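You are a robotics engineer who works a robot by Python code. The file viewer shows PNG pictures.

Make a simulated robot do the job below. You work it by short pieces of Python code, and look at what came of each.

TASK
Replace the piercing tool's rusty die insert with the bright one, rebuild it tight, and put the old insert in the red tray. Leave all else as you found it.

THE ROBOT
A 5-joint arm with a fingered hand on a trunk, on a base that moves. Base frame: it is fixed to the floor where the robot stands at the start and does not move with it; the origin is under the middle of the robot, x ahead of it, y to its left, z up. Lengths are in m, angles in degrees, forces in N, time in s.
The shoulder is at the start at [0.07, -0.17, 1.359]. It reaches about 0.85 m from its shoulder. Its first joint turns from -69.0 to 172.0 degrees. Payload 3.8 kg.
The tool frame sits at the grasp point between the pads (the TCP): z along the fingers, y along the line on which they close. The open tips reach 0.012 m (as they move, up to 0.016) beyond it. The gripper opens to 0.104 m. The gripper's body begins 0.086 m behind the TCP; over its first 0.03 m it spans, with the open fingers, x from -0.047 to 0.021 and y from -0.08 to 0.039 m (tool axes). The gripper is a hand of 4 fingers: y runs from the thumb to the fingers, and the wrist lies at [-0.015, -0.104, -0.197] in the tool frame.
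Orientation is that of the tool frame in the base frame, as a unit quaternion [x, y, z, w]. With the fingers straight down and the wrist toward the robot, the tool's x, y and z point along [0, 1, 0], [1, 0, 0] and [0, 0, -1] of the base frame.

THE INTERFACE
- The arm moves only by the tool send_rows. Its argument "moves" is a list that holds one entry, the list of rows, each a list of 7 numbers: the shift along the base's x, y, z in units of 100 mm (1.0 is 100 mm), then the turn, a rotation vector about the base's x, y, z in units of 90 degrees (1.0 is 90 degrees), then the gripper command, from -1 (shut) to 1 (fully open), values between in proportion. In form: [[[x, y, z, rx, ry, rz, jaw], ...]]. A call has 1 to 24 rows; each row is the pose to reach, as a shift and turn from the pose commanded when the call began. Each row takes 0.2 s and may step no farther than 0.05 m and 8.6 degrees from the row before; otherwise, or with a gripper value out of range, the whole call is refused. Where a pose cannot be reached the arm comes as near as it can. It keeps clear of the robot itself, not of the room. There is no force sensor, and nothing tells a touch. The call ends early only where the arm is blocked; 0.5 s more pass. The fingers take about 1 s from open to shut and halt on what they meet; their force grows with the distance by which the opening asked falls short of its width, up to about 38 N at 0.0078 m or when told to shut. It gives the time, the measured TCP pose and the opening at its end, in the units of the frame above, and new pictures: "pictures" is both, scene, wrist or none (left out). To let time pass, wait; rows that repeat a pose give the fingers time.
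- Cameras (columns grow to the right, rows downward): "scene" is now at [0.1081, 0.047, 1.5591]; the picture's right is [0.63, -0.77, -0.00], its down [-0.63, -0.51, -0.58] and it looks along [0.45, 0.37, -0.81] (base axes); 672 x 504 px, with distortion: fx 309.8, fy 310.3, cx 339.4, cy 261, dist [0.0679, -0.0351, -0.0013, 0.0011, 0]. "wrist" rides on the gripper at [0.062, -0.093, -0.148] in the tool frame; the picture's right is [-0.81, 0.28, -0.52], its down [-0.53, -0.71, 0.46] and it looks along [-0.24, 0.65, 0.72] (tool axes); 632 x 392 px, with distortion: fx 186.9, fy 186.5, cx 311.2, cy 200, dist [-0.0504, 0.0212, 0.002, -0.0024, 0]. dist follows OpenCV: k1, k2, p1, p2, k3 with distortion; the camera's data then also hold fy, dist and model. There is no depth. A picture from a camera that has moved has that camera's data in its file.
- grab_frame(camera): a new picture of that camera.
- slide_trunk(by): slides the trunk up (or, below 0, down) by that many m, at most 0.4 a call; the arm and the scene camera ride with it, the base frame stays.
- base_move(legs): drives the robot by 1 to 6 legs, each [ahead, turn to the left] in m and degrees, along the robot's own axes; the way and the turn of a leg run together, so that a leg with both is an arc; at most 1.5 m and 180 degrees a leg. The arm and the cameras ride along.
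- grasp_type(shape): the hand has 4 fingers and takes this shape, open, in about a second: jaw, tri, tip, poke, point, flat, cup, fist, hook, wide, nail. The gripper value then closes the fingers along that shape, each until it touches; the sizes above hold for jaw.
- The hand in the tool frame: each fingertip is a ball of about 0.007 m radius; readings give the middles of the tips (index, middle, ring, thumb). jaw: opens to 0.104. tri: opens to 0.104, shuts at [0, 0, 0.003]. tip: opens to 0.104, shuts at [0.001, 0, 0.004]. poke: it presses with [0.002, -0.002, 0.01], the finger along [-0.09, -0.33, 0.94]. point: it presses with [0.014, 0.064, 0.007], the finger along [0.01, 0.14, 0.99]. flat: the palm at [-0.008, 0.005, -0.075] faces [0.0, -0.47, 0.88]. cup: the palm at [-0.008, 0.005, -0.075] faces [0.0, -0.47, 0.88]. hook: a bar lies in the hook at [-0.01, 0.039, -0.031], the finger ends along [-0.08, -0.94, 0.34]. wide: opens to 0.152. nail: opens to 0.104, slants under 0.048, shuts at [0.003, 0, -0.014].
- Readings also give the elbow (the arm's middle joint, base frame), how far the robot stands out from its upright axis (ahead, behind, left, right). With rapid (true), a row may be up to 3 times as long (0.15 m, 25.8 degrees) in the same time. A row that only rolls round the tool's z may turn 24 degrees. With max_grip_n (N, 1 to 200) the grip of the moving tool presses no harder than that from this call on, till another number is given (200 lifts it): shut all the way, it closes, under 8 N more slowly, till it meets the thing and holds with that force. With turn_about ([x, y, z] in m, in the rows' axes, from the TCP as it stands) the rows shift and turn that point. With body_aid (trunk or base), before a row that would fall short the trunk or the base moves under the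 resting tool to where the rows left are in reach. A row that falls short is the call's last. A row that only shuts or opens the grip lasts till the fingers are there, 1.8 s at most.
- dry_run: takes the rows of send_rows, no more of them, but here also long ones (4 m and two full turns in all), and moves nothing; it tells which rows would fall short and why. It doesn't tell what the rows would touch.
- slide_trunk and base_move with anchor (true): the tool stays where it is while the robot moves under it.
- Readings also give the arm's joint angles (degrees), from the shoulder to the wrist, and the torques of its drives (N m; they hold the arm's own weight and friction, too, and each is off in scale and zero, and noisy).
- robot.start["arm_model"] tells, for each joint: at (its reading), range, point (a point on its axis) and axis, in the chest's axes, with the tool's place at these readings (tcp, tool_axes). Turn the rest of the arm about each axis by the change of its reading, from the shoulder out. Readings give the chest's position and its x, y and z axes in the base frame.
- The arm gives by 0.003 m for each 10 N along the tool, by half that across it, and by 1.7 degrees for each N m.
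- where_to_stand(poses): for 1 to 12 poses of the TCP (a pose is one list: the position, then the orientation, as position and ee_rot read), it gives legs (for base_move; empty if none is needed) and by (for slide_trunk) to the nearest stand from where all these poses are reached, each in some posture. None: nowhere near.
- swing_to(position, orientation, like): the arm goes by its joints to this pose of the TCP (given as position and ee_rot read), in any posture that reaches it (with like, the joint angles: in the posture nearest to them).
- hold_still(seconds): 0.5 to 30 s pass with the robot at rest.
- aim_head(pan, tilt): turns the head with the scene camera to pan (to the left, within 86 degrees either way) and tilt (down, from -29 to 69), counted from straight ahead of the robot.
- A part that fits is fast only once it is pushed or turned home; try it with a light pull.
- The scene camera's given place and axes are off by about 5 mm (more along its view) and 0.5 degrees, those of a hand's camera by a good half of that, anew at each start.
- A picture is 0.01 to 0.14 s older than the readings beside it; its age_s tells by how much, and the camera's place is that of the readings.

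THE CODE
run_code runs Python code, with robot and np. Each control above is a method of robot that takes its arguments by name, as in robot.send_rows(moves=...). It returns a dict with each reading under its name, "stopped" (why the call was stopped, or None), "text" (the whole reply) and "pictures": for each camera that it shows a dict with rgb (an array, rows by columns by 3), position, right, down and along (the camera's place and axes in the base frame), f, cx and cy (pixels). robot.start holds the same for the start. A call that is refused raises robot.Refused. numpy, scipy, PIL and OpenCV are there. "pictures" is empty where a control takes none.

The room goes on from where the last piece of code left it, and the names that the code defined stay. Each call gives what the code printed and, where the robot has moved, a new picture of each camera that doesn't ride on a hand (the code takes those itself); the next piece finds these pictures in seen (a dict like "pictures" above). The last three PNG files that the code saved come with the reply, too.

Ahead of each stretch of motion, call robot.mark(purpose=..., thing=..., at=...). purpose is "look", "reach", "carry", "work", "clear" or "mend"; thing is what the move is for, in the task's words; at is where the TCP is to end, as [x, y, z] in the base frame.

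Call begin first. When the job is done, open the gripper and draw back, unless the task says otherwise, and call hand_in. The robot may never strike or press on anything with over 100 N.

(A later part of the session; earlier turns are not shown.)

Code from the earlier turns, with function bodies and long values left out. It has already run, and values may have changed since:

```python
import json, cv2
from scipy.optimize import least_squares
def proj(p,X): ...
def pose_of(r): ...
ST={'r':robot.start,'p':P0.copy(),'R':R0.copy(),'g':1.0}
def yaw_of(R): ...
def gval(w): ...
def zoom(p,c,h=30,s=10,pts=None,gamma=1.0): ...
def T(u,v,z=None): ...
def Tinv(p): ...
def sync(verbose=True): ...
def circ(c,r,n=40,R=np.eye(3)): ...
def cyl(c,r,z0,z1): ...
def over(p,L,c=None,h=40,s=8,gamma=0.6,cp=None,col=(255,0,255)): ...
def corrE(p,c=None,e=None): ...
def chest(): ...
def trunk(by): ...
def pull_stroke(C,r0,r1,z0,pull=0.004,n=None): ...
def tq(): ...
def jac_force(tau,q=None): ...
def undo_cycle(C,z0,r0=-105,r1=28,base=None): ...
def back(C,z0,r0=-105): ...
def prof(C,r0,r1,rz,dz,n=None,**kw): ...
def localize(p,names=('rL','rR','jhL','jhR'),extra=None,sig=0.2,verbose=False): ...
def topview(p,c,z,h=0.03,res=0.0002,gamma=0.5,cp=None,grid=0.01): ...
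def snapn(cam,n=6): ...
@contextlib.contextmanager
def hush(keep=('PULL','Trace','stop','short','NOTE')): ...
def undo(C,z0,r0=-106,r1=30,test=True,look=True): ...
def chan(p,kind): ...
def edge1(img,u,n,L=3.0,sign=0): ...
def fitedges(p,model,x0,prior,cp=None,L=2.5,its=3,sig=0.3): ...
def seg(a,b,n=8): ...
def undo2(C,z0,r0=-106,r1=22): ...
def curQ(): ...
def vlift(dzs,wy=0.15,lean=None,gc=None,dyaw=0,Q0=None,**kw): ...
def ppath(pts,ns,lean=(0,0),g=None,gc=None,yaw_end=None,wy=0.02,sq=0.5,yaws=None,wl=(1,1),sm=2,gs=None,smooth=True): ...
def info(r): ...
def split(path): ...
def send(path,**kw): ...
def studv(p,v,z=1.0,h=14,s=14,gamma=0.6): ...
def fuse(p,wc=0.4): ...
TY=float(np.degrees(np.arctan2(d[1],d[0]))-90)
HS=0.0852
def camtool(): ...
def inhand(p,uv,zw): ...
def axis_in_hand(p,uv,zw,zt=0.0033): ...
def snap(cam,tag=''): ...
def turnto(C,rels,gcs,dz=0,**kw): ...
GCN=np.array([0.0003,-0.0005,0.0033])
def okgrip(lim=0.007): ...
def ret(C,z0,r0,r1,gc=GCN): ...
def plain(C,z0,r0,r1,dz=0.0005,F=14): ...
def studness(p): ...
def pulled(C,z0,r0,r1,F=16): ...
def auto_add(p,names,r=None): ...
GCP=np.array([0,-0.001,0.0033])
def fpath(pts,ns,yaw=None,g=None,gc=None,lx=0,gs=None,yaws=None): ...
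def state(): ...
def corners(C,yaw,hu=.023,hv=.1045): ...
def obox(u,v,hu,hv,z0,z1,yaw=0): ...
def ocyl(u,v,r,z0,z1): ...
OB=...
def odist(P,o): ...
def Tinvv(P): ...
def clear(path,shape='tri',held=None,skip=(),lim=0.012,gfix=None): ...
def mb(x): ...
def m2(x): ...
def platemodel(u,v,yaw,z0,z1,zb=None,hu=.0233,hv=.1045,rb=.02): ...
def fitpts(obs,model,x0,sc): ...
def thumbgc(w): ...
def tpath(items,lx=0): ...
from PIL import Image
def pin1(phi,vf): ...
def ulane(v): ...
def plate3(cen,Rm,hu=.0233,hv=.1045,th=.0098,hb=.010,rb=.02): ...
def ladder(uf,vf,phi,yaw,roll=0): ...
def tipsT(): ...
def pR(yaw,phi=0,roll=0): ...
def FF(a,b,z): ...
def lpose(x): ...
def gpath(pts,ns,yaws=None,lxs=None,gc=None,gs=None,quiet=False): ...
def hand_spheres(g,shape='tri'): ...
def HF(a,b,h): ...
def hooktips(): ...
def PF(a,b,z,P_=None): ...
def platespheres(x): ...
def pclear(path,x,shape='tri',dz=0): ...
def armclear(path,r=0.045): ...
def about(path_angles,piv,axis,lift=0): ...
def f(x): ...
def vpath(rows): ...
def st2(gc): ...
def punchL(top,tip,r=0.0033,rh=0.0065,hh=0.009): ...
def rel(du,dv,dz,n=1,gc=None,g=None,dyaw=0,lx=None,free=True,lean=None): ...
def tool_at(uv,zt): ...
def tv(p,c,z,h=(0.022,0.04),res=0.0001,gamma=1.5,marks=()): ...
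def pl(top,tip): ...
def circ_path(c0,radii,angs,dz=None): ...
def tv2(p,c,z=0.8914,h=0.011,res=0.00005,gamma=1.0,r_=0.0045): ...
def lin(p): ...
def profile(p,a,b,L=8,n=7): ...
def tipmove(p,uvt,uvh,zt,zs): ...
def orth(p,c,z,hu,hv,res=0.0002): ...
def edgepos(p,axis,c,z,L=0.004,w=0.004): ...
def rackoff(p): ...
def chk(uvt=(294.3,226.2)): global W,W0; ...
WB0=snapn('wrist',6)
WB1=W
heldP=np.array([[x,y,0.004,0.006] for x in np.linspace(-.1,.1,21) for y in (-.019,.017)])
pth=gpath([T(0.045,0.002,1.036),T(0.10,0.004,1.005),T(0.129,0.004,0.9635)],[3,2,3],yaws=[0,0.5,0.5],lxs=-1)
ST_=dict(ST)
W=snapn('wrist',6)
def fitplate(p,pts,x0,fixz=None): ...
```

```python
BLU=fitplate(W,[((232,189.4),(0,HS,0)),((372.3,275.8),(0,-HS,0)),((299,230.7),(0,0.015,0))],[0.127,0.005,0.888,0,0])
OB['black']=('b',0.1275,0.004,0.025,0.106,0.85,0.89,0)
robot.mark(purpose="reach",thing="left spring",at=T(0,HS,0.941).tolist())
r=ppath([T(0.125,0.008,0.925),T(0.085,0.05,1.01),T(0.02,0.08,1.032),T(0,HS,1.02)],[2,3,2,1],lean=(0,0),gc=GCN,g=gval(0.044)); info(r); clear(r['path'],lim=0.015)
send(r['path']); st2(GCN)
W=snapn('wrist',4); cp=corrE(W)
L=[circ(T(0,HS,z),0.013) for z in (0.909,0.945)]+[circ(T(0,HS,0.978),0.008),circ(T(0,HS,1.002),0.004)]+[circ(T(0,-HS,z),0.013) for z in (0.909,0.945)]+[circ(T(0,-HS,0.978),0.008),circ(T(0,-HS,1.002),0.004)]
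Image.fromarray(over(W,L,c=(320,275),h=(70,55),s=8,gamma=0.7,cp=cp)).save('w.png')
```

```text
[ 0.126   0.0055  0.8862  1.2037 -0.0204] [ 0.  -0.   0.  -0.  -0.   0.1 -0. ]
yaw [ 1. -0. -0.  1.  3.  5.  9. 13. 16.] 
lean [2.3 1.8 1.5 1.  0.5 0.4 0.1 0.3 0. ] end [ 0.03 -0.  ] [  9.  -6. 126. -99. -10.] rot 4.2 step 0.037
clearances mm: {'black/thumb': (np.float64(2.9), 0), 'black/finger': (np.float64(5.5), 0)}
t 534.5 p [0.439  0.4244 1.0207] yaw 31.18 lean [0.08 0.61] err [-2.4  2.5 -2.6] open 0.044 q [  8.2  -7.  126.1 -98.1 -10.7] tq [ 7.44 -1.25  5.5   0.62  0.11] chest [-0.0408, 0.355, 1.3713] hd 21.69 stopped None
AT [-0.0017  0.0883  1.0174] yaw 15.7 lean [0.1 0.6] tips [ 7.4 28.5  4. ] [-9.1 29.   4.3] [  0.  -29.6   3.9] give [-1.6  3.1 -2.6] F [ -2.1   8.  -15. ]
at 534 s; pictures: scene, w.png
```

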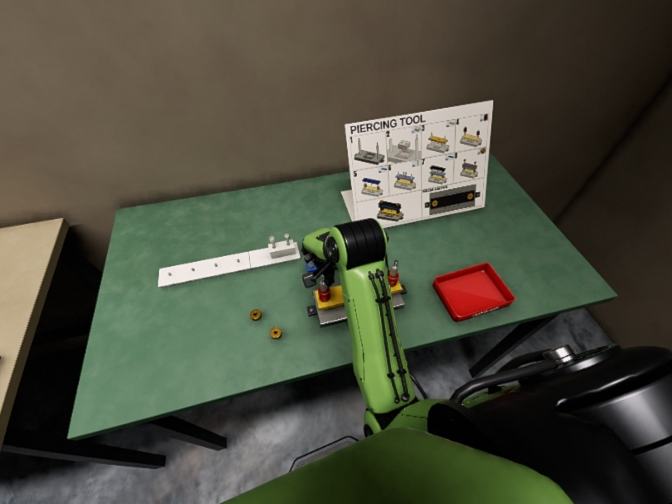

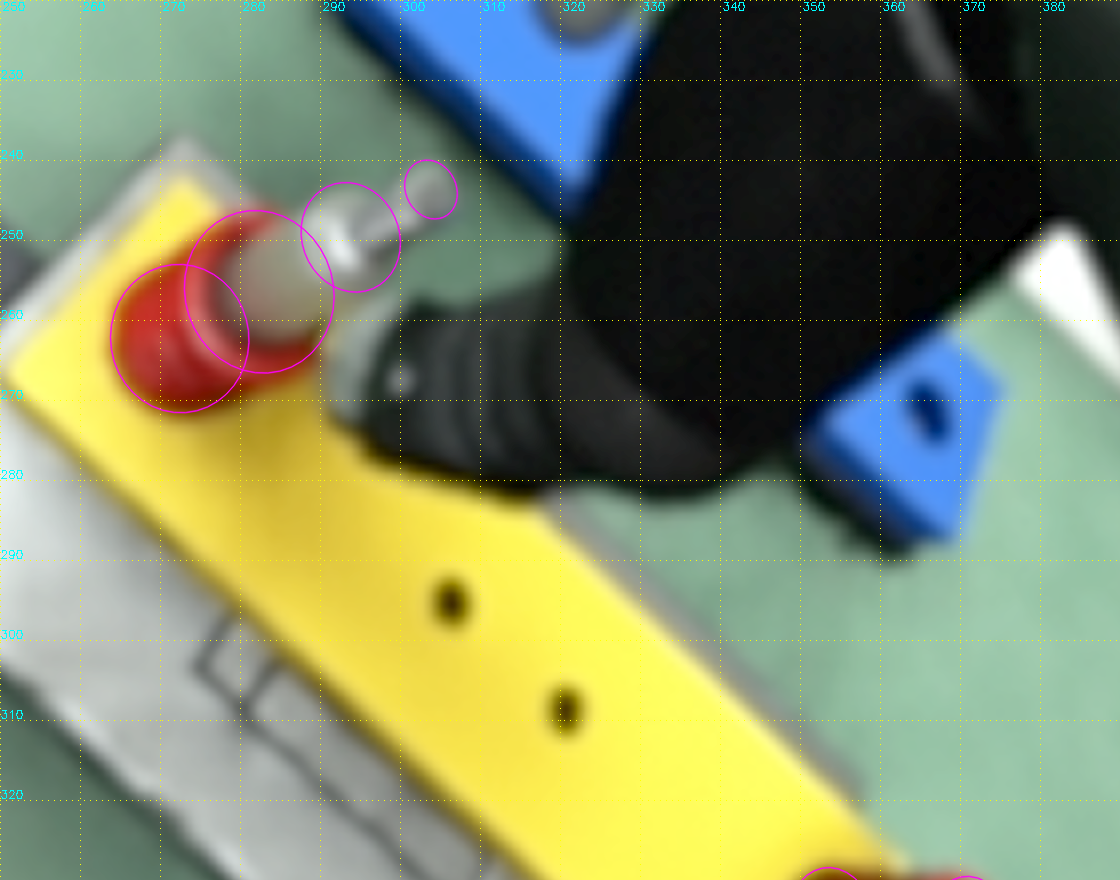

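```python
import inspect
for k,v in OB.items(): print(k,v)
from PIL import Image
s=snapn('scene',4); w=snapn('wrist',4)
Image.fromarray(cv2.resize(s['rgb'],None,fx=2,fy=2,interpolation=cv2.INTER_CUBIC)).save('s.png')
Image.fromarray(cv2.resize(w['rgb'],None,fx=2,fy=2,interpolation=cv2.INTER_CUBIC)).save('w.png')
```

```text
table ('b', 0.18, 0, 0.33, 0.7, 0.8, 0.8535, 0)
base ('b', 0, 0, 0.049, 0.11, 0.85, 0.8715, 0)
pilL ('c', 0, 0.0852, 0.008, 0.87, 0.986)
pilR ('c', 0, -0.0852, 0.008, 0.87, 0.986)
studL ('c', 0, 0.0852, 0.004, 0.98, 1.003)
studR ('c', 0, -0.0852, 0.004, 0.98, 1.003)
yellow ('b', 0, 0, 0.0235, 0.1045, 0.89, 0.908, 0)
sprL ('c', 0, 0.0852, 0.0135, 0.9, 0.948)
sprR ('c', 0, -0.0852, 0.0135, 0.9, 0.948)
rack ('b', 0.1997, 0.165, 0.014, 0.036, 0.85, 0.892, 0)
strip ('b', 0.2, 0.31, 0.031, 0.19, 0.85, 0.8585, 0)
new ('b', 0.2143, 0.0508, 0.018, 0.027, 0.85, 0.874, -6.5)
tray ('b', -0.05, -0.29, 0.068, 0.082, 0.85, 0.885, 0)
nut1 ('c', -0.042, 0.218, 0.014, 0.85, 0.866)
nut2 ('c', 0.02, 0.26, 0.014, 0.85, 0.866)
card ('card',)
black ('b', 0.1275, 0.004, 0.025, 0.106, 0.85, 0.89, 0)
puL ('c', 0.1997, 0.185, 0.0075, 0.89, 0.931)
puR ('c', 0.1996, 0.1451, 0.0075, 0.89, 0.931)
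at 534 s; pictures: s.png, w.png
```

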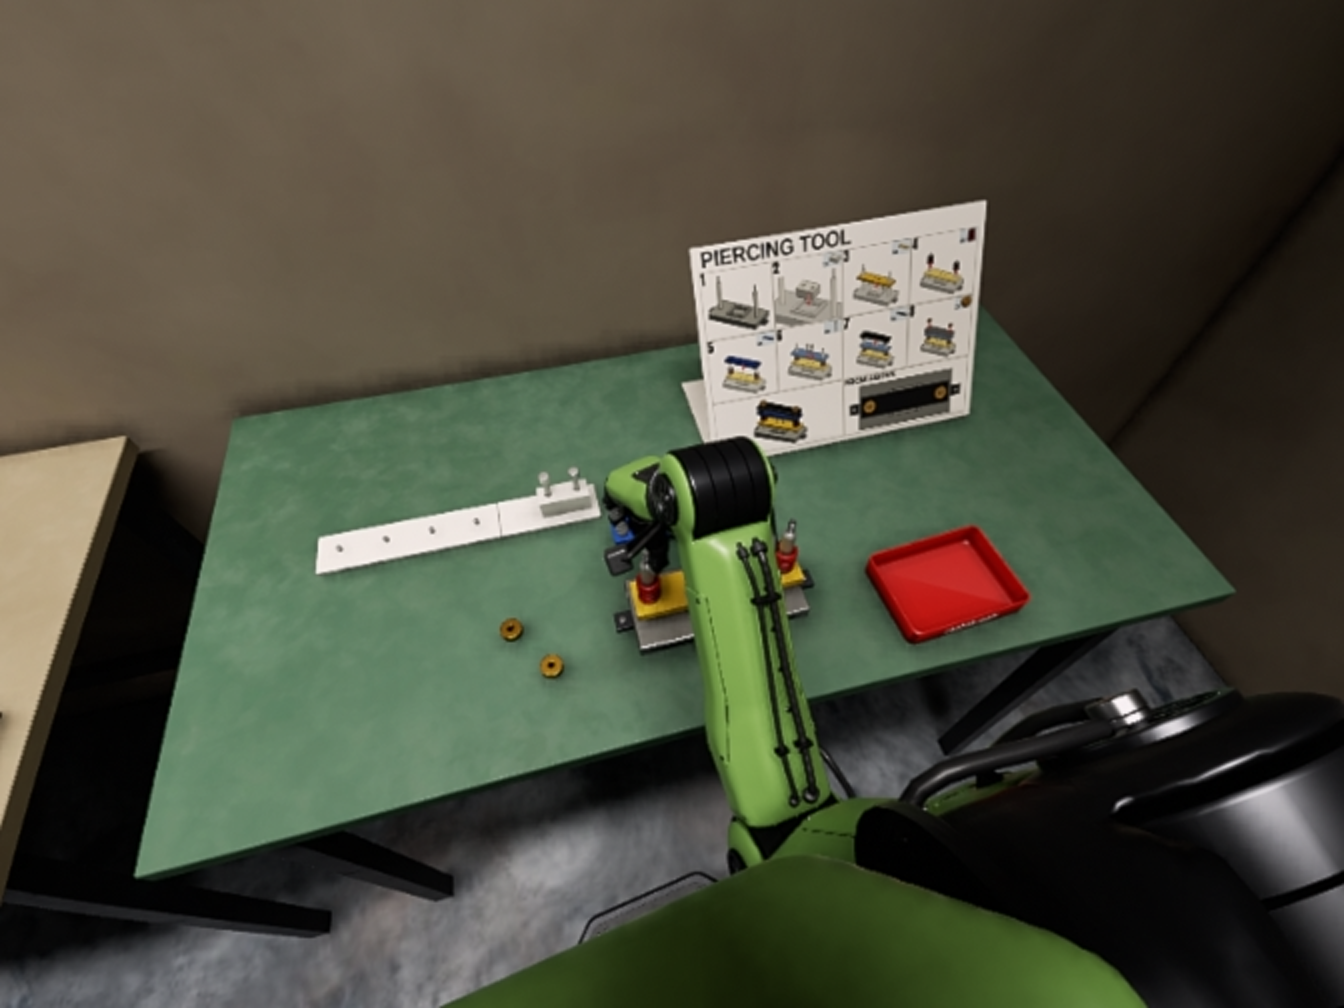

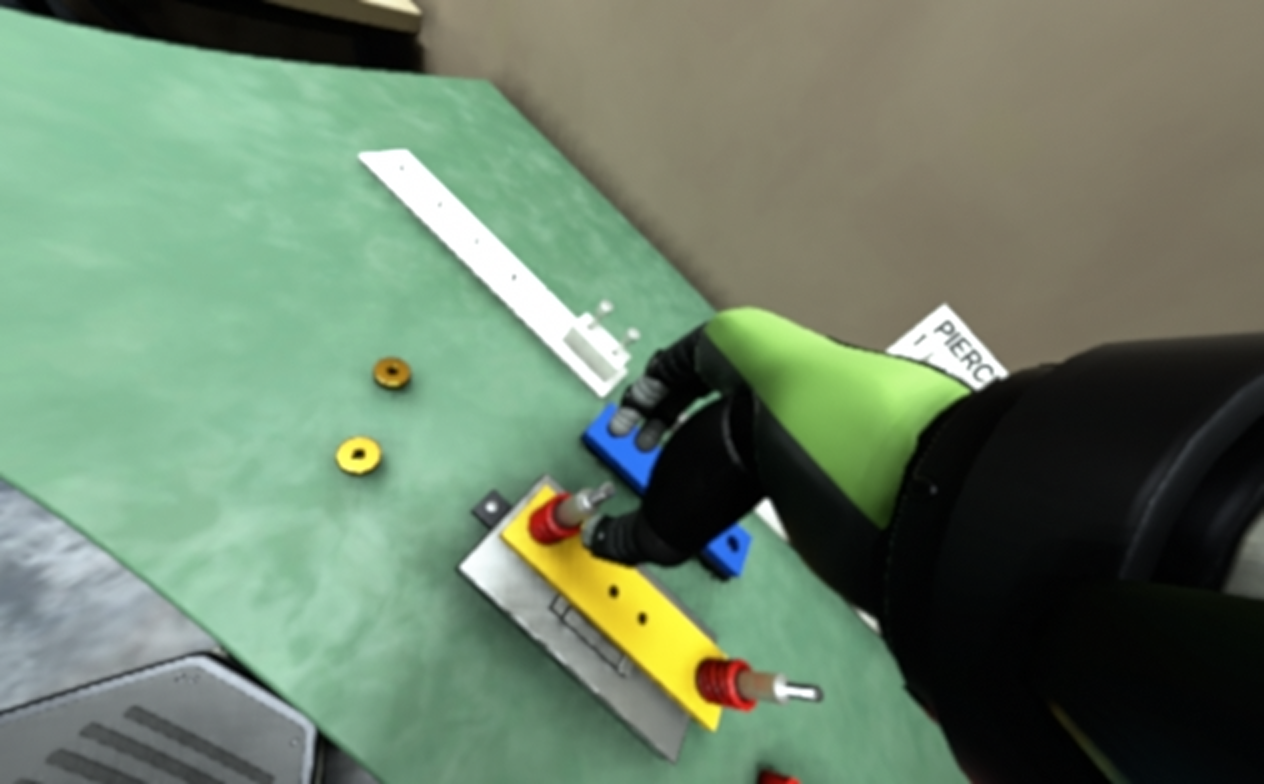

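```python
path=gpath([T(0,HS,0.99),T(0,HS,0.937)],[2,4],yaws=15.7,lxs=0,gc=GCN,gs=gval(0.046))
clear(path,lim=0.015)
```

```text
yaw [15.6 15.7 15.7 15.7 15.7 15.7] lx [0. 0. 0. 0. 0. 0.] ly [-0.2 -0.4 -0.6 -0.7 -0.9 -1.1] q [  1.  -6. 116. -81. -12.]
clearances mm: {'sprL/thumb': (np.float64(9.0), 5), 'sprL/finger': (np.float64(11.2), 5), 'pilL/curled': (np.float64(11.5), 5), 'studL/curled': (np.float64(14.3), 5), 'pilL/thumb': (np.float64(14.5), 5)}
at 534 s; pictures: none, as the robot has not moved
```

```python
robot.mark(purpose="reach",thing="left spring",at=list(map(float,T(0,HS,0.937))))
send(path); t0=tq(); st2(GCN); print(chest()[0])
w=snapn('wrist',4)
Image.fromarray(over(w,cyl(T(0,HS),0.013,0.909,0.945)+cyl(T(0,HS),0.004,0.98,1.002),c=(325,230),h=(70,55),s=8,gamma=0.8)).save('w.png')
```

```text
t 536.0 p [0.4395 0.423  0.9389] yaw 31.18 lean [ 0.01 -0.92] err [-1.9  1.1 -1.4] open 0.0459 q [  0.7  -6.2 116.1 -80.2 -11.8] tq [6.12 0.09 6.19 0.7  0.15] chest [-0.0411, 0.3549, 1.3713] hd 21.69 stopped None
AT [-0.0015  0.0868  0.9356] yaw 15.7 lean [ 0.  -0.9] tips [ 8.3 30.5  4.6] [-9.1 30.   3.8] [  0.1 -30.4   3.2] give [-1.5  1.5 -1.4] F [0. 0. 0.]
[-0.0405  0.355   1.3702]
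at 536 s; pictures: scene, w.png
```

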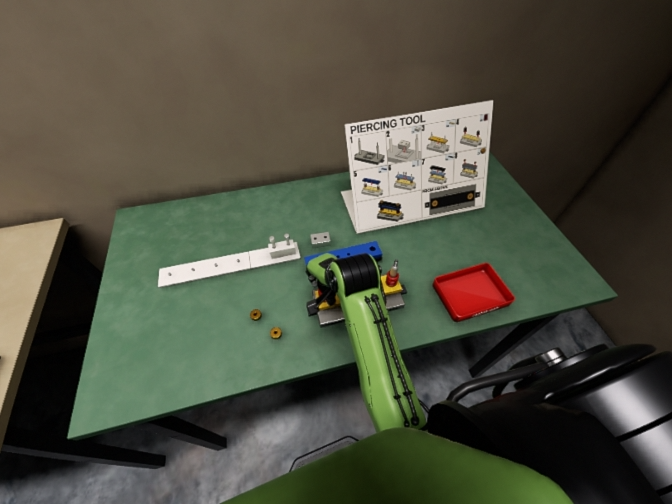

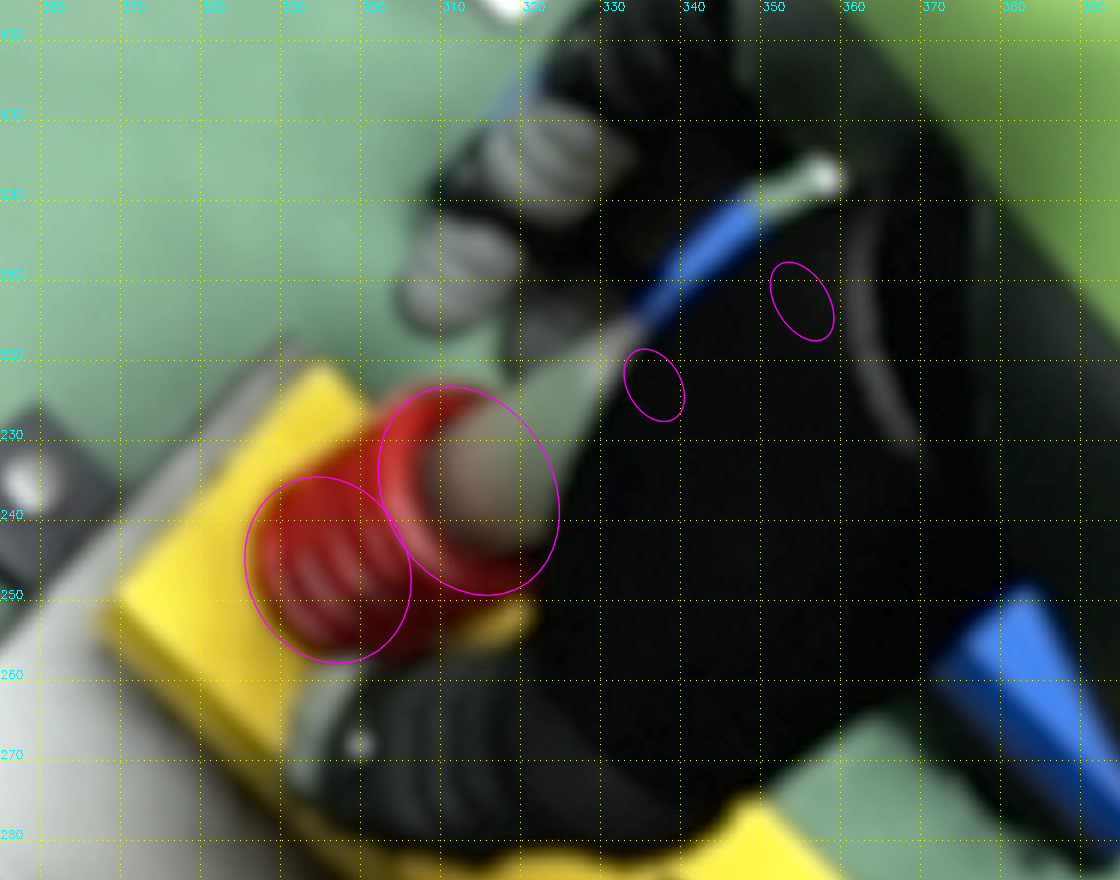

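```python
robot.mark(purpose="reach",thing="left spring",at=list(map(float,T(0,HS,0.937))))
p=rel(1,-1,0,n=1,gc=GCN,g=gval(0.034))
send(p+[(p[-1][0],p[-1][1],-1.)]*2,max_grip_n=10); st2(GCN)
w=snapn('wrist',4); WSL=w
Image.fromarray(over(w,cyl(T(0,HS),0.013,0.909,0.945),c=(315,235),h=(50,40),s=10,gamma=0.8)).save('w.png')
```

```text
yaw 15.5 lean [ 0.  -1.1] q [  1.  -6. 116. -81. -11.]
t 537.7 p [0.441  0.4232 0.9384] yaw 31.18 lean [ 0.01 -0.92] err [-1.6  2.  -1.9] open 0.0228 q [  0.9  -6.1 115.9 -80.2 -11.7] tq [ 6.09 -1.05  6.09  0.93  0.08] chest [-0.0411, 0.3547, 1.3712] hd 21.69 stopped None
AT [-0.      0.0865  0.9351] yaw 15.7 lean [ 0.  -0.9] tips [ 7.6 17.7  3.7] [-9.5 16.8  3.8] [ -0.5 -18.7   3.3] give [-1.   2.3 -1.9] F [ 0.7  1.5 -0.7]
at 538 s; pictures: scene, w.png
```

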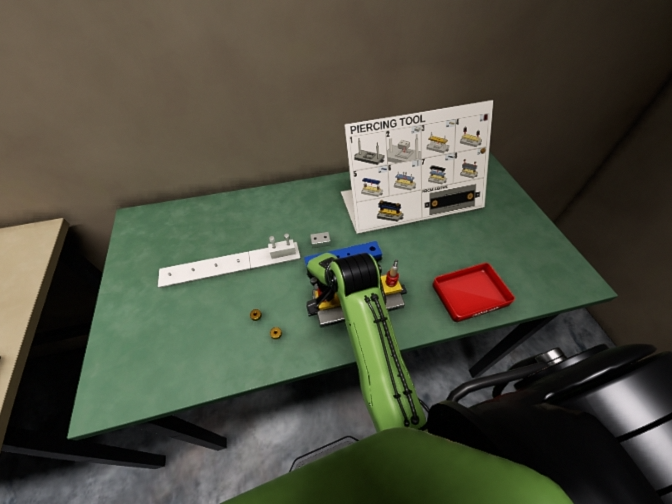

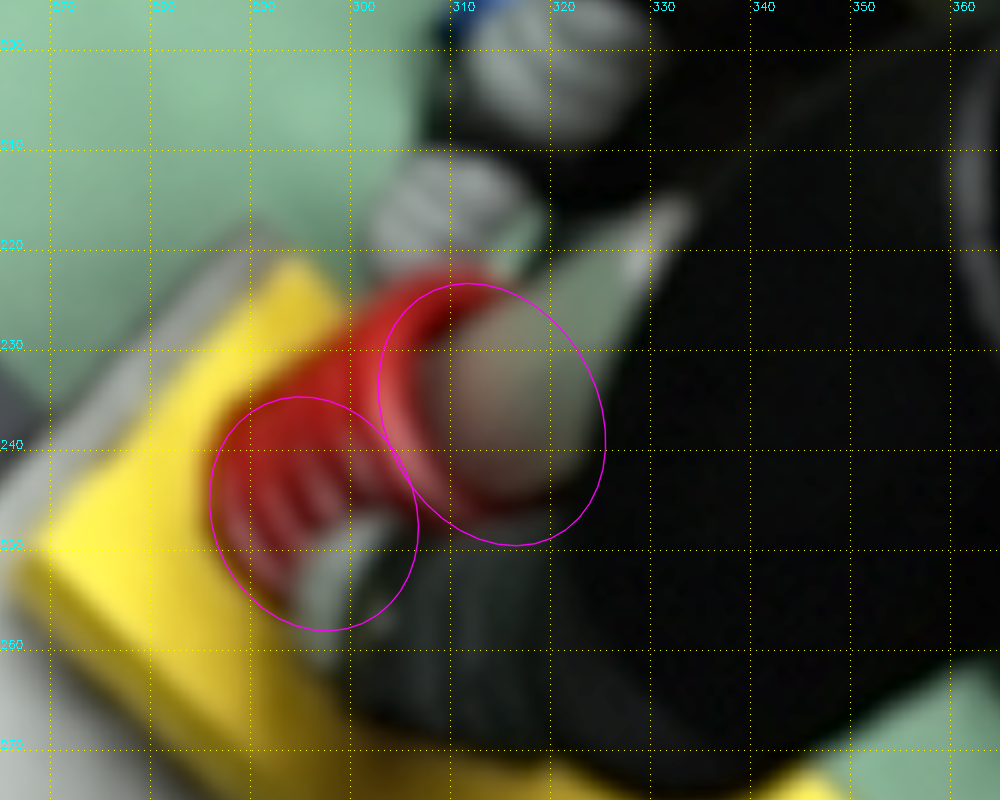

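```python
GSL=dict(ST); GSL['chest']=chest()[0].copy(); GSL['meas']=pose_of(ST['r'])
robot.mark(purpose="carry",thing="left spring",at=list(map(float,T(-0.088,0.085,0.881))))
trunk(0.108); st2(GCN)
w=snapn('wrist',4); WSL2=w
P,R=pose_of(ST['r']); c=P+R@GCN
Image.fromarray(over(w,cyl(c,0.013,c[2]-0.026,c[2]+0.01)+cyl(T(0,HS),0.004,0.98,1.002),c=(305,240),h=(50,40),s=10,gamma=0.8)).save('w.png')
```

```text
t 539.6 p [0.4409 0.4223 1.046 ] yaw 31.08 lean [ 0.1  -0.98] err [-1.7  1.1 -2.3] open 0.0214 q [  1.1  -6.1 116.2 -80.7 -11.7] tq [7.3  0.12 6.25 0.69 0.08] chest [-0.0414, 0.3547, 1.4756] hd 21.69 stopped None
AT [-0.0004  0.0857  1.0427] yaw 15.6 lean [ 0.1 -1. ] tips [ 8.6 17.6  4.2] [-9.5 16.8  3.8] [ -0.5 -18.7   3.3] give [-1.4  1.5 -2.3] F [ 0.5 -0.5  0.6]
at 540 s; pictures: scene, w.png
```

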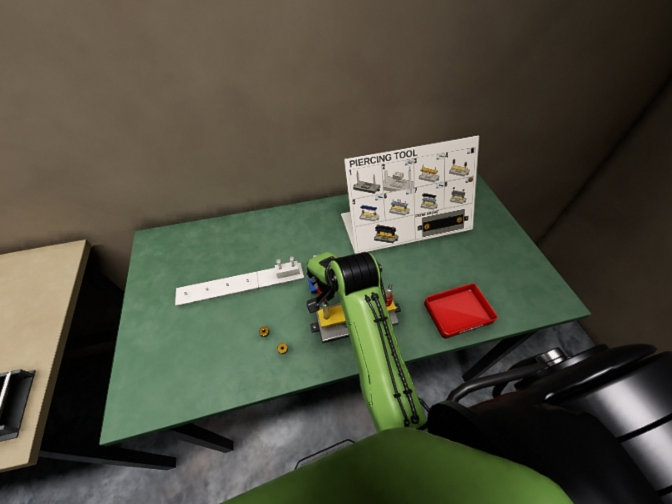

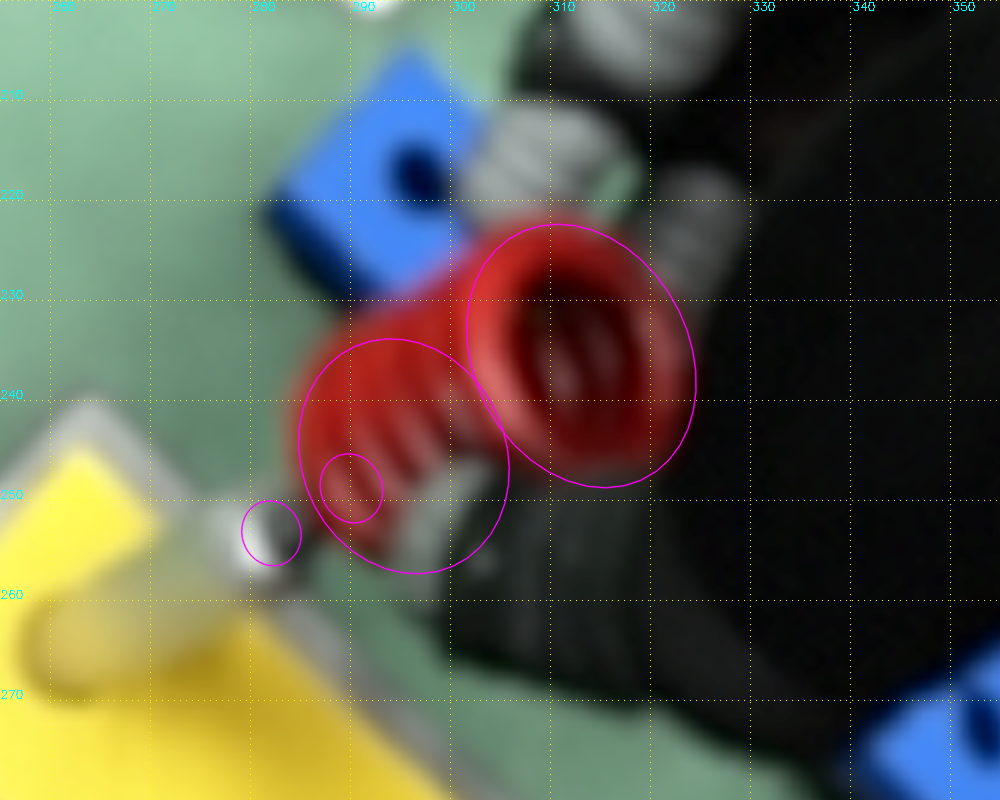

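```python
OB.pop('sprL')
heldS=np.array([[GCN[0],GCN[1],GCN[2]+z,0.013] for z in (0.0,0.014)])
SPL=T(-0.088,0.085)
r=ppath([T(-0.045,0.085,1.043),T(-0.078,0.085,1.025),T(-0.088,0.085,0.995)],[2,1,1],lean=(0,0),gc=GCN); info(r)
clear(r['path'],held=heldS,gfix=gval(0.024),lim=0.02)
low=[(p-[0,0,0.108+0.005],R,g) for p,R,g in r['path'][-1:]]
_s=dict(ST); ST['p'],ST['R']=r['path'][-1][:2]; clear(low,gfix=gval(0.046),lim=0.03); ST.update(_s)
```

```text
yaw [15. 16. 16. 15. 15.] 
lean [1.1 0.7 0.4 0.1 0. ] end [ 0.03 -0.01] [-16.  -9. 122. -70. -14.] rot 0.6 step 0.038
clearances mm: {'studL/HELD': (np.float64(15.3), 0)}
clearances mm: {'base/finger': (np.float64(5.1), 0), 'yellow/finger': (np.float64(9.4), 0), 'yellow/curled': (np.float64(19.9), 0), 'pilL/finger': (np.float64(20.5), 0), 'table/finger': (np.float64(20.8), 0), 'table/thumb': (np.float64(21.8), 0), 'studL/finger': (np.float64(24.6), 0)}
at 540 s; pictures: none, as the robot has not moved
```

```python
send(r['path']); st2(GCN); t0=tq()
P,R=pose_of(ST['r']); zc=(P+R@GCN)[2]
trunk(0.8803-zc); st2(GCN)
w=snapn('wrist',4)
P,R=pose_of(ST['r']); c=P+R@GCN
Image.fromarray(over(w,cyl(c,0.013,0.8535,0.8895),c=(305,240),h=(50,40),s=10,gamma=0.8)).save('w.png')
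```

```text
t 540.8 p [0.357  0.3986 0.9936] yaw 30.51 lean [ 0.1  -0.06] err [ 0.3  0.5 -4.7] open 0.0214 q [-16.3  -8.7 121.6 -69.  -14. ] tq [ 2.38 -1.7   6.91  0.74  0.09] chest [-0.0411, 0.3546, 1.4756] hd 21.69 stopped None
AT [-0.0876  0.0853  0.9903] yaw 15.0 lean [ 0.1 -0.1] tips [ 8.6 17.6  4.2] [-9.5 16.8  3.8] [ -0.5 -18.7   3.3] give [ 0.4  0.4 -4.7] F [-4.1 -0.3  2.9]
t 542.6 p [0.3579 0.3991 0.8849] yaw 30.51 lean [ 0.1  -0.06] err [ 1.2  1.  -3.4] open 0.0203 q [-16.2  -8.6 121.4 -69.  -13.9] tq [ 2.17 -1.15  6.06  0.92  0.04] chest [-0.0395, 0.3555, 1.3679] hd 21.69 stopped None
AT [-0.0866  0.0856  0.8816] yaw 15.0 lean [ 0.1 -0.1] tips [ 8.6 17.6  4.2] [-9.5 16.8  3.8] [  0.6 -19.5   3.5] give [ 1.4  0.6 -3.4] F [ 2.5 -0.1 -3.4]
at 543 s; pictures: scene, w.png
```

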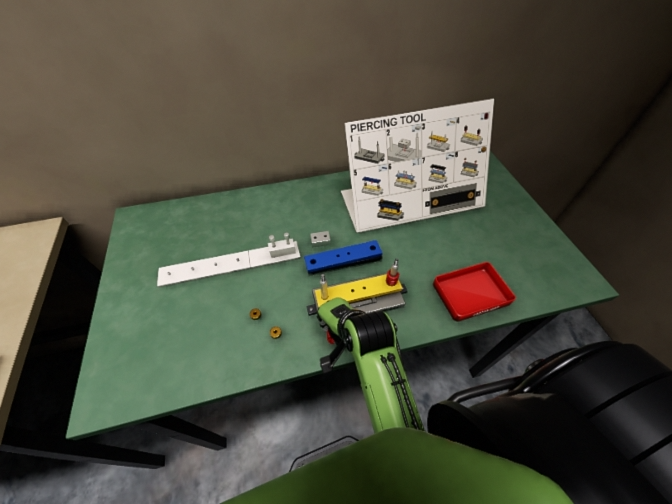

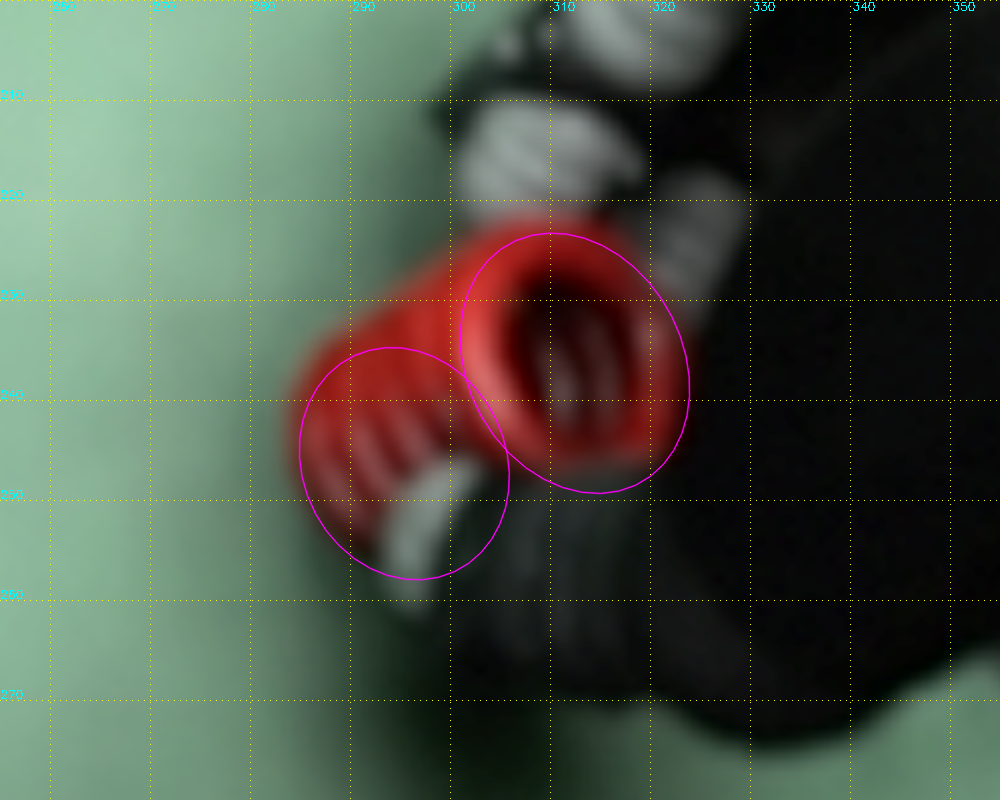

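```python
P,R=pose_of(ST['r']); SPLm=Tinv(P+R@GCN); SPLcmd=dict(ST); print(SPLm)
OB['sprL']=('c',SPLm[0],SPLm[1],0.0135,0.85,0.891)
a=ST['p']+ST['R']@GCN
g46=gval(0.046)
r=ppath([a+[0,0,0.03],T(-0.085,0.06,0.97),T(-0.06,-0.02,1.02),T(-0.02,-0.075,1.03),T(0,-HS,1.02),T(0,-HS,0.995)],[1,2,3,2,1,1],lean=(0,0),gc=GCN,gs=[gval(0.042)]+[g46]*9); info(r)
clear(r['path'],lim=0.02)
```

```text
[-0.0866  0.0856  0.8816]
yaw [ 15.  15.  14.  11.   5.  -2. -10. -18. -25. -27. -26.] 
lean [0.  0.3 0.1 0.4 0.1 0.1 0.1 0.1 0.5 0.4 0.1] end [0.05 0.04] [  3.  21. 125. -97.  37.] rot 8.1 step 0.034
clearances mm: {'sprL/finger': (np.float64(10.0), 0), 'sprL/thumb': (np.float64(11.1), 0), 'pilR/thumb': (np.float64(16.4), 9), 'studR/finger': (np.float64(17.2), 7), 'pilR/finger': (np.float64(18.1), 9), 'studR/thumb': (np.float64(18.5), 9), 'yellow/finger': (np.float64(18.9), 0), 'pilL/finger': (np.float64(19.6), 1)}
at 543 s; pictures: none, as the robot has not moved
```

```python
robot.mark(purpose="clear",thing="left spring",at=list(map(float,a+[0,0,0.03])))
send([(ST['p'],ST['R'],gval(0.040))])
robot.mark(purpose="reach",thing="right spring",at=list(map(float,T(0,-HS,0.937))))
send(r['path']); t0=tq(); st2(GCN)
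w=snapn('wrist',4)
Image.fromarray(over(w,cyl(T(0,-HS),0.013,0.907,0.944)+cyl(T(0,-HS),0.004,0.98,1.002),c=(305,240),h=(50,40),s=10,gamma=0.8)).save('w.png')
Image.fromarray(cv2.resize(w['rgb'],None,fx=2,fy=2,interpolation=cv2.INTER_CUBIC)).save('w2.png')
```

```text
t 544.0 p [0.3578 0.399  0.8847] yaw 30.51 lean [ 0.1  -0.06] err [ 1.1  0.9 -3.6] open 0.0411 q [-16.2  -8.6 121.4 -69.  -13.9] tq [ 2.53 -0.81  6.14  0.67  0.09] chest [-0.0394, 0.3554, 1.3679] hd 21.69 stopped None
t 547.0 p [0.4873 0.2593 0.9923] yaw -10.71 lean [0.37 0.45] err [ 0.5  2.  -6. ] open 0.0458 q [  2.8  20.8 124.3 -96.4  37.3] tq [6.18 6.25 5.81 0.64 0.08] chest [-0.0393, 0.3553, 1.3679] hd 21.69 stopped None
AT [ 0.001  -0.0833  0.989 ] yaw -26.2 lean [0.4 0.5] tips [ 9.2 29.5  3.6] [-9.2 29.1  4.3] [  0.3 -31.2   2.8] give [ 1.   1.8 -6. ] F [0. 0. 0.]
at 547 s; pictures: scene, w.png, w2.png
```

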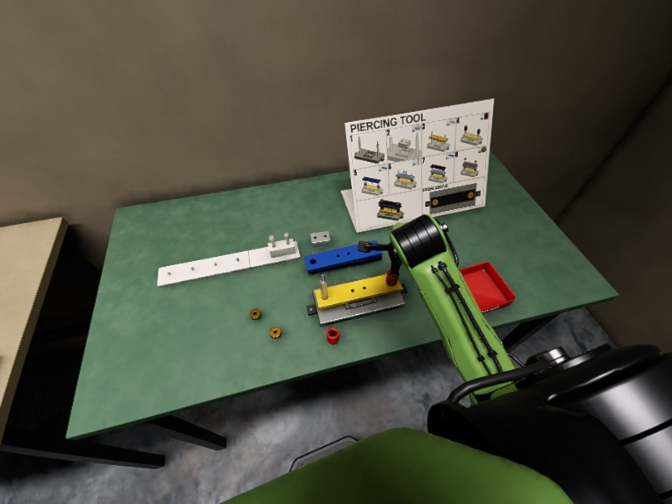

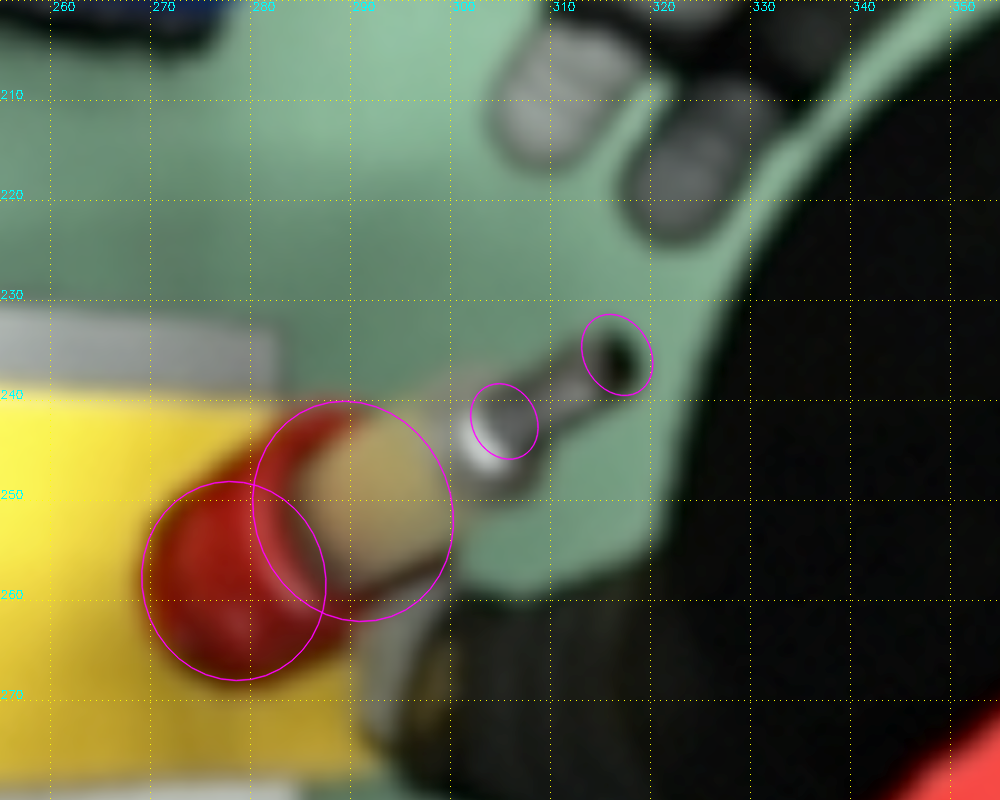

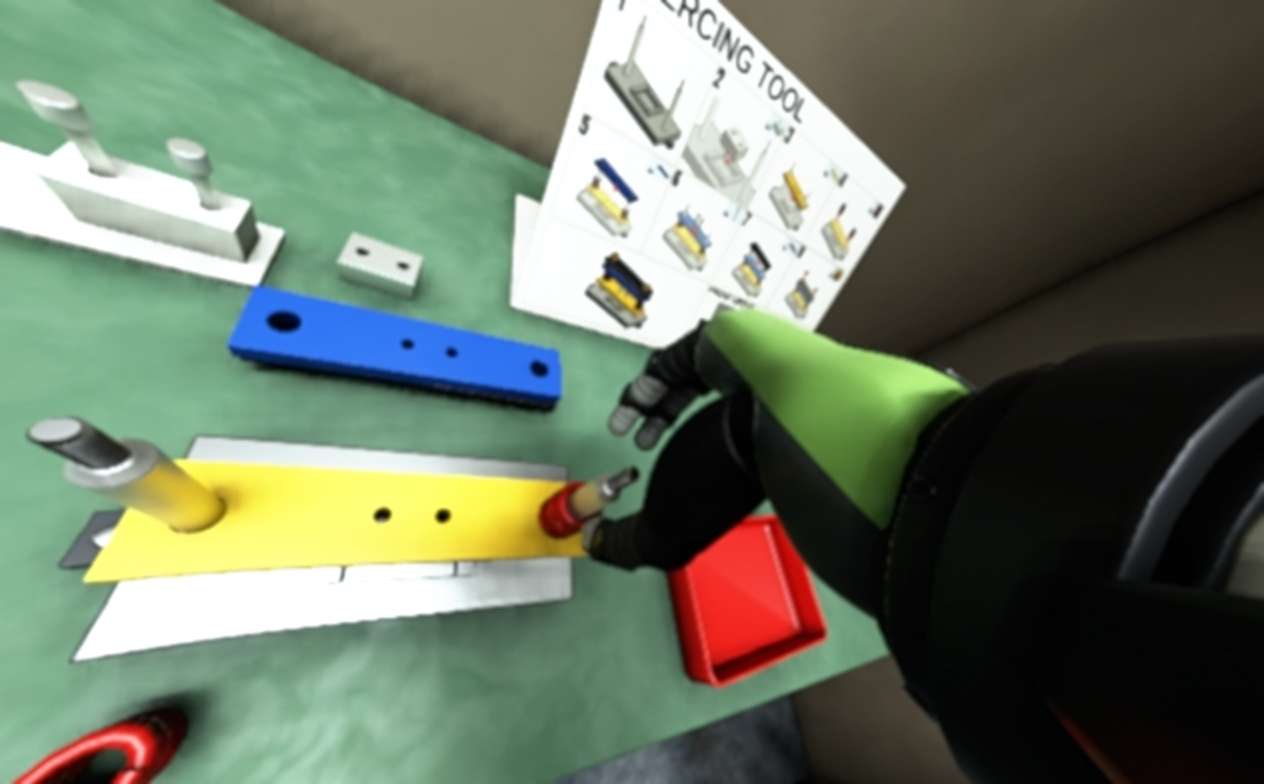

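```python
sync()
y=yaw_of(ST['R'])-TY
r=ppath([T(-0.0005,-HS-0.001,0.9385)],[3],lean=(0,0),gc=GCN); info(r); clear(r['path'],lim=0.012)
send(r['path']); t0=tq(); st2(GCN)
w=snapn('wrist',4)
Image.fromarray(over(w,cyl(T(0,-HS),0.013,0.907,0.944),c=(305,240),h=(50,40),s=10,gamma=0.8)).save('w.png')
```

```text
sync shift [ 0.7  0.2 -4.5] spread [0.7 0.2 0.7] meas-cmd [-0.2  1.8 -1.5] rot [0.47 0.23 0.06]
yaw [-26. -25. -24. -22.] 
lean [0.1 0.1 0.  0. ] end [0.   0.01] [ -2.  20. 118. -84.  35.] rot 1.3 step 0.017
clearances mm: {'sprR/thumb': (np.float64(9.0), 2), 'sprR/finger': (np.float64(10.8), 2)}
t 548.0 p [0.487  0.2581 0.9436] yaw -6.81 lean [ 0.31 -0.18] err [0.4 1.9 1.8] open 0.0458 q [ -1.6  19.9 118.  -84.9  34.5] tq [5.97 5.77 5.65 0.7  0.17] chest [-0.0394, 0.3553, 1.3679] hd 21.69 stopped None
AT [ 0.0004 -0.0845  0.9403] yaw -22.3 lean [ 0.3 -0.2] tips [ 9.2 29.5  3.6] [-9.2 29.1  4.3] [  0.3 -31.2   2.8] give [0.9 1.7 1.8] F [0. 0. 0.]
at 548 s; pictures: scene, w.png
```

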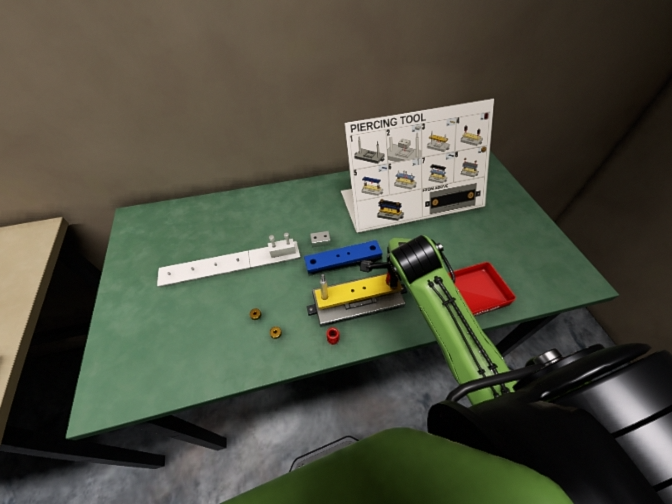

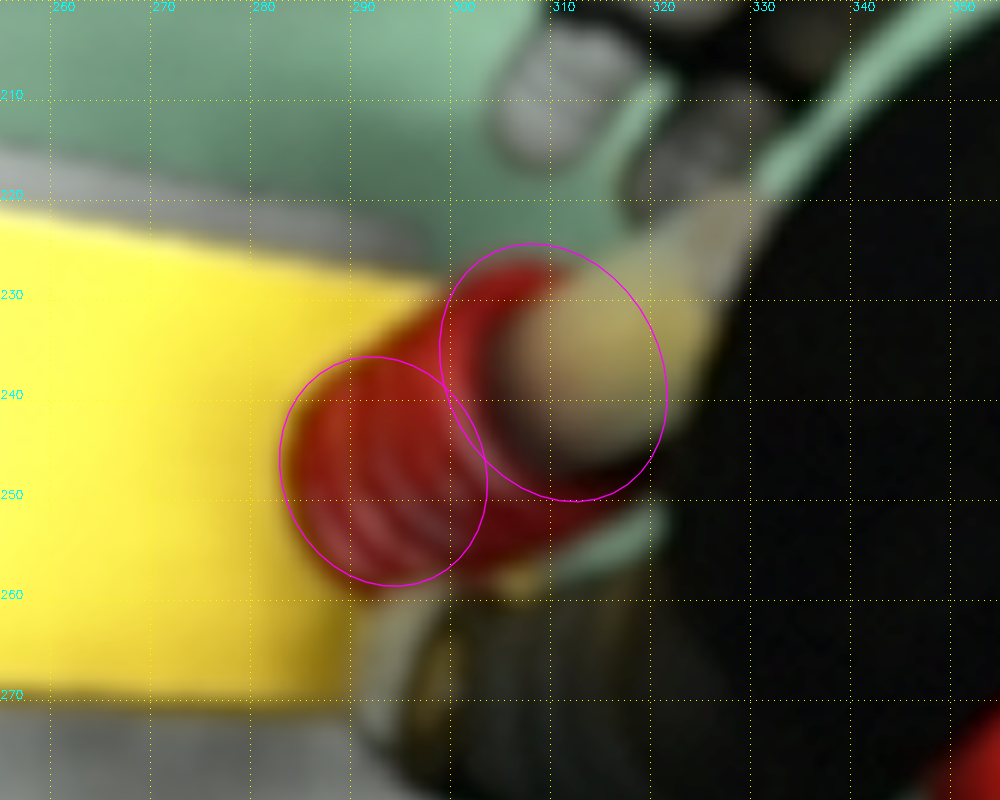

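```python
p=rel(-0.5,-0.3,-4.5,n=1,gc=GCN,g=gval(0.034))
send(p+[(p[-1][0],p[-1][1],-1.)]*2,max_grip_n=10); st2(GCN)
w=snapn('wrist',4); WSR=w
Image.fromarray(over(w,cyl(T(0,-HS),0.013,0.907,0.944),c=(305,240),h=(50,40),s=10,gamma=0.8)).save('w.png')
```

```text
yaw -22.1 lean [0. 0.] q [ -3.  20. 118. -83.  35.]
t 550.1 p [0.4864 0.2577 0.9385] yaw -6.49 lean [ 0.49 -0.03] err [0.2 1.9 1.2] open 0.0222 q [ -2.2  19.8 117.5 -83.8  34.7] tq [5.82 7.04 6.04 0.55 0.12] chest [-0.0393, 0.3554, 1.3679] hd 21.69 stopped None
AT [-0.0003 -0.0847  0.9352] yaw -22.0 lean [ 0.5 -0. ] tips [ 9.  14.9  3.4] [-9.1 16.7  4.1] [  0.1 -19.2   2.7] give [0.7 1.8 1.2] F [-0.7 -2.5  2.1]
at 550 s; pictures: scene, w.png
```

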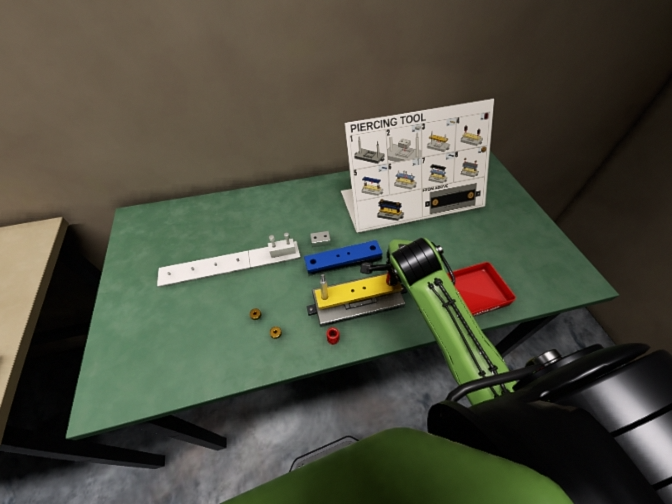

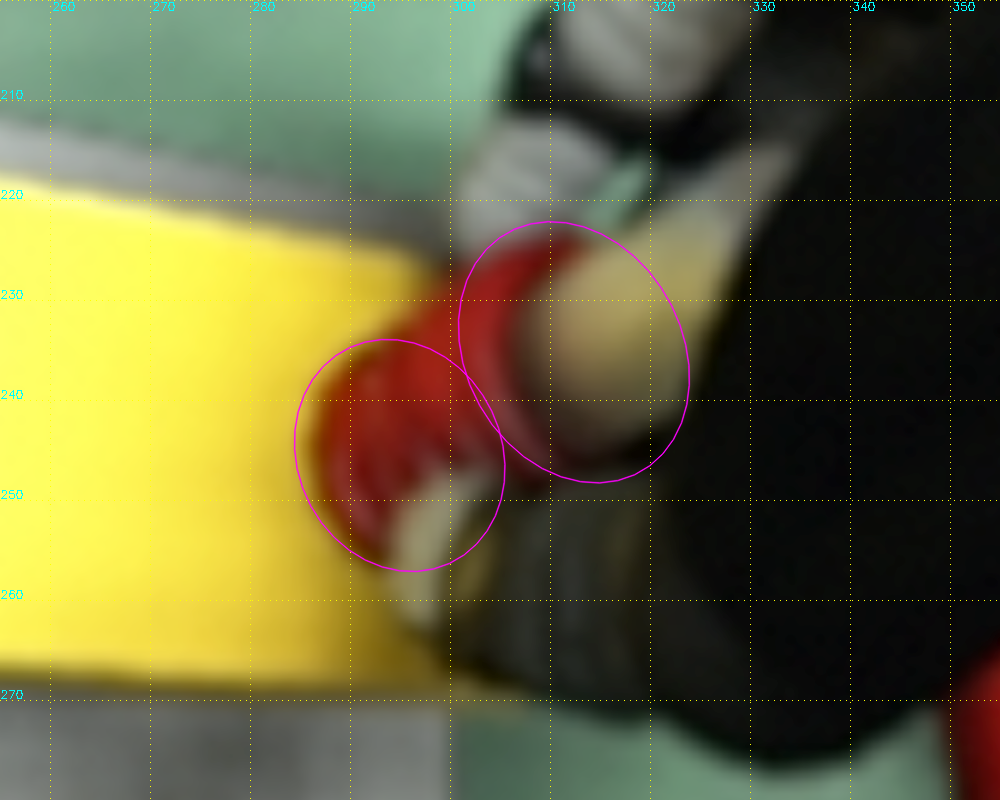

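```python
GSR=dict(ST); GSR['chest']=chest()[0].copy(); GSR['meas']=pose_of(ST['r'])
robot.mark(purpose="carry",thing="right spring",at=list(map(float,T(-0.088,-0.085,0.8815))))
trunk(0.108); st2(GCN); sync()
w=snapn('wrist',4); WSR2=w
P,R=pose_of(ST['r']); c=P+R@GCN
Image.fromarray(over(w,cyl(c,0.013,c[2]-0.028,c[2]+0.009)+cyl(T(0,-HS),0.004,0.98,1.002),c=(305,240),h=(50,40),s=10,gamma=0.8)).save('w.png')
OB.pop('sprR')
r=ppath([T(-0.045,-0.085,1.043),T(-0.078,-0.085,1.025),T(-0.088,-0.085,0.990)],[2,1,1],lean=(0,0),gc=GCN); info(r)
clear(r['path'],held=heldS,gfix=gval(0.024),lim=0.02)
low=[(p-[0,0,0.108],R,g) for p,R,g in r['path'][-1:]]
_s=dict(ST); ST['p'],ST['R']=r['path'][-1][:2]; clear(low,gfix=gval(0.046),lim=0.03); ST.update(_s)
```

```text
t 551.9 p [0.4866 0.2572 1.0457] yaw -6.49 lean [ 0.49 -0.03] err [0.4 1.4 0.4] open 0.0222 q [ -2.2  19.8 117.4 -83.7  34.7] tq [6.77 6.67 6.16 0.58 0.03] chest [-0.0411, 0.3543, 1.476] hd 21.69 stopped None
AT [-0.0003 -0.0852  1.0424] yaw -22.0 lean [ 0.5 -0. ] tips [ 9.  15.   2.8] [-9.1 16.7  4.1] [  0.1 -19.2   2.7] give [0.7 1.3 0.4] F [-0.7 -2.6  2.9]
sync shift [0.8 1.5 0.8] spread [0.9 0.1 0.5] meas-cmd [-0.4 -0.1 -0.4] rot [0.02 0.48 0.13]
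yaw [-22. -22. -21. -19. -16.] 
lean [0.1 0.1 0.5 0.3 0.1] end [0.07 0.02] [-21.  23. 123. -69.  37.] rot 2.8 step 0.038
clearances mm: {'studR/HELD': (np.float64(13.8), 0)}
clearances mm: {'base/finger': (np.float64(5.2), 0), 'yellow/finger': (np.float64(9.6), 0), 'table/finger': (np.float64(20.8), 0), 'pilR/finger': (np.float64(20.8), 0), 'table/thumb': (np.float64(21.8), 0), 'studR/finger': (np.float64(25.3), 0)}
at 552 s; pictures: scene, w.png
```

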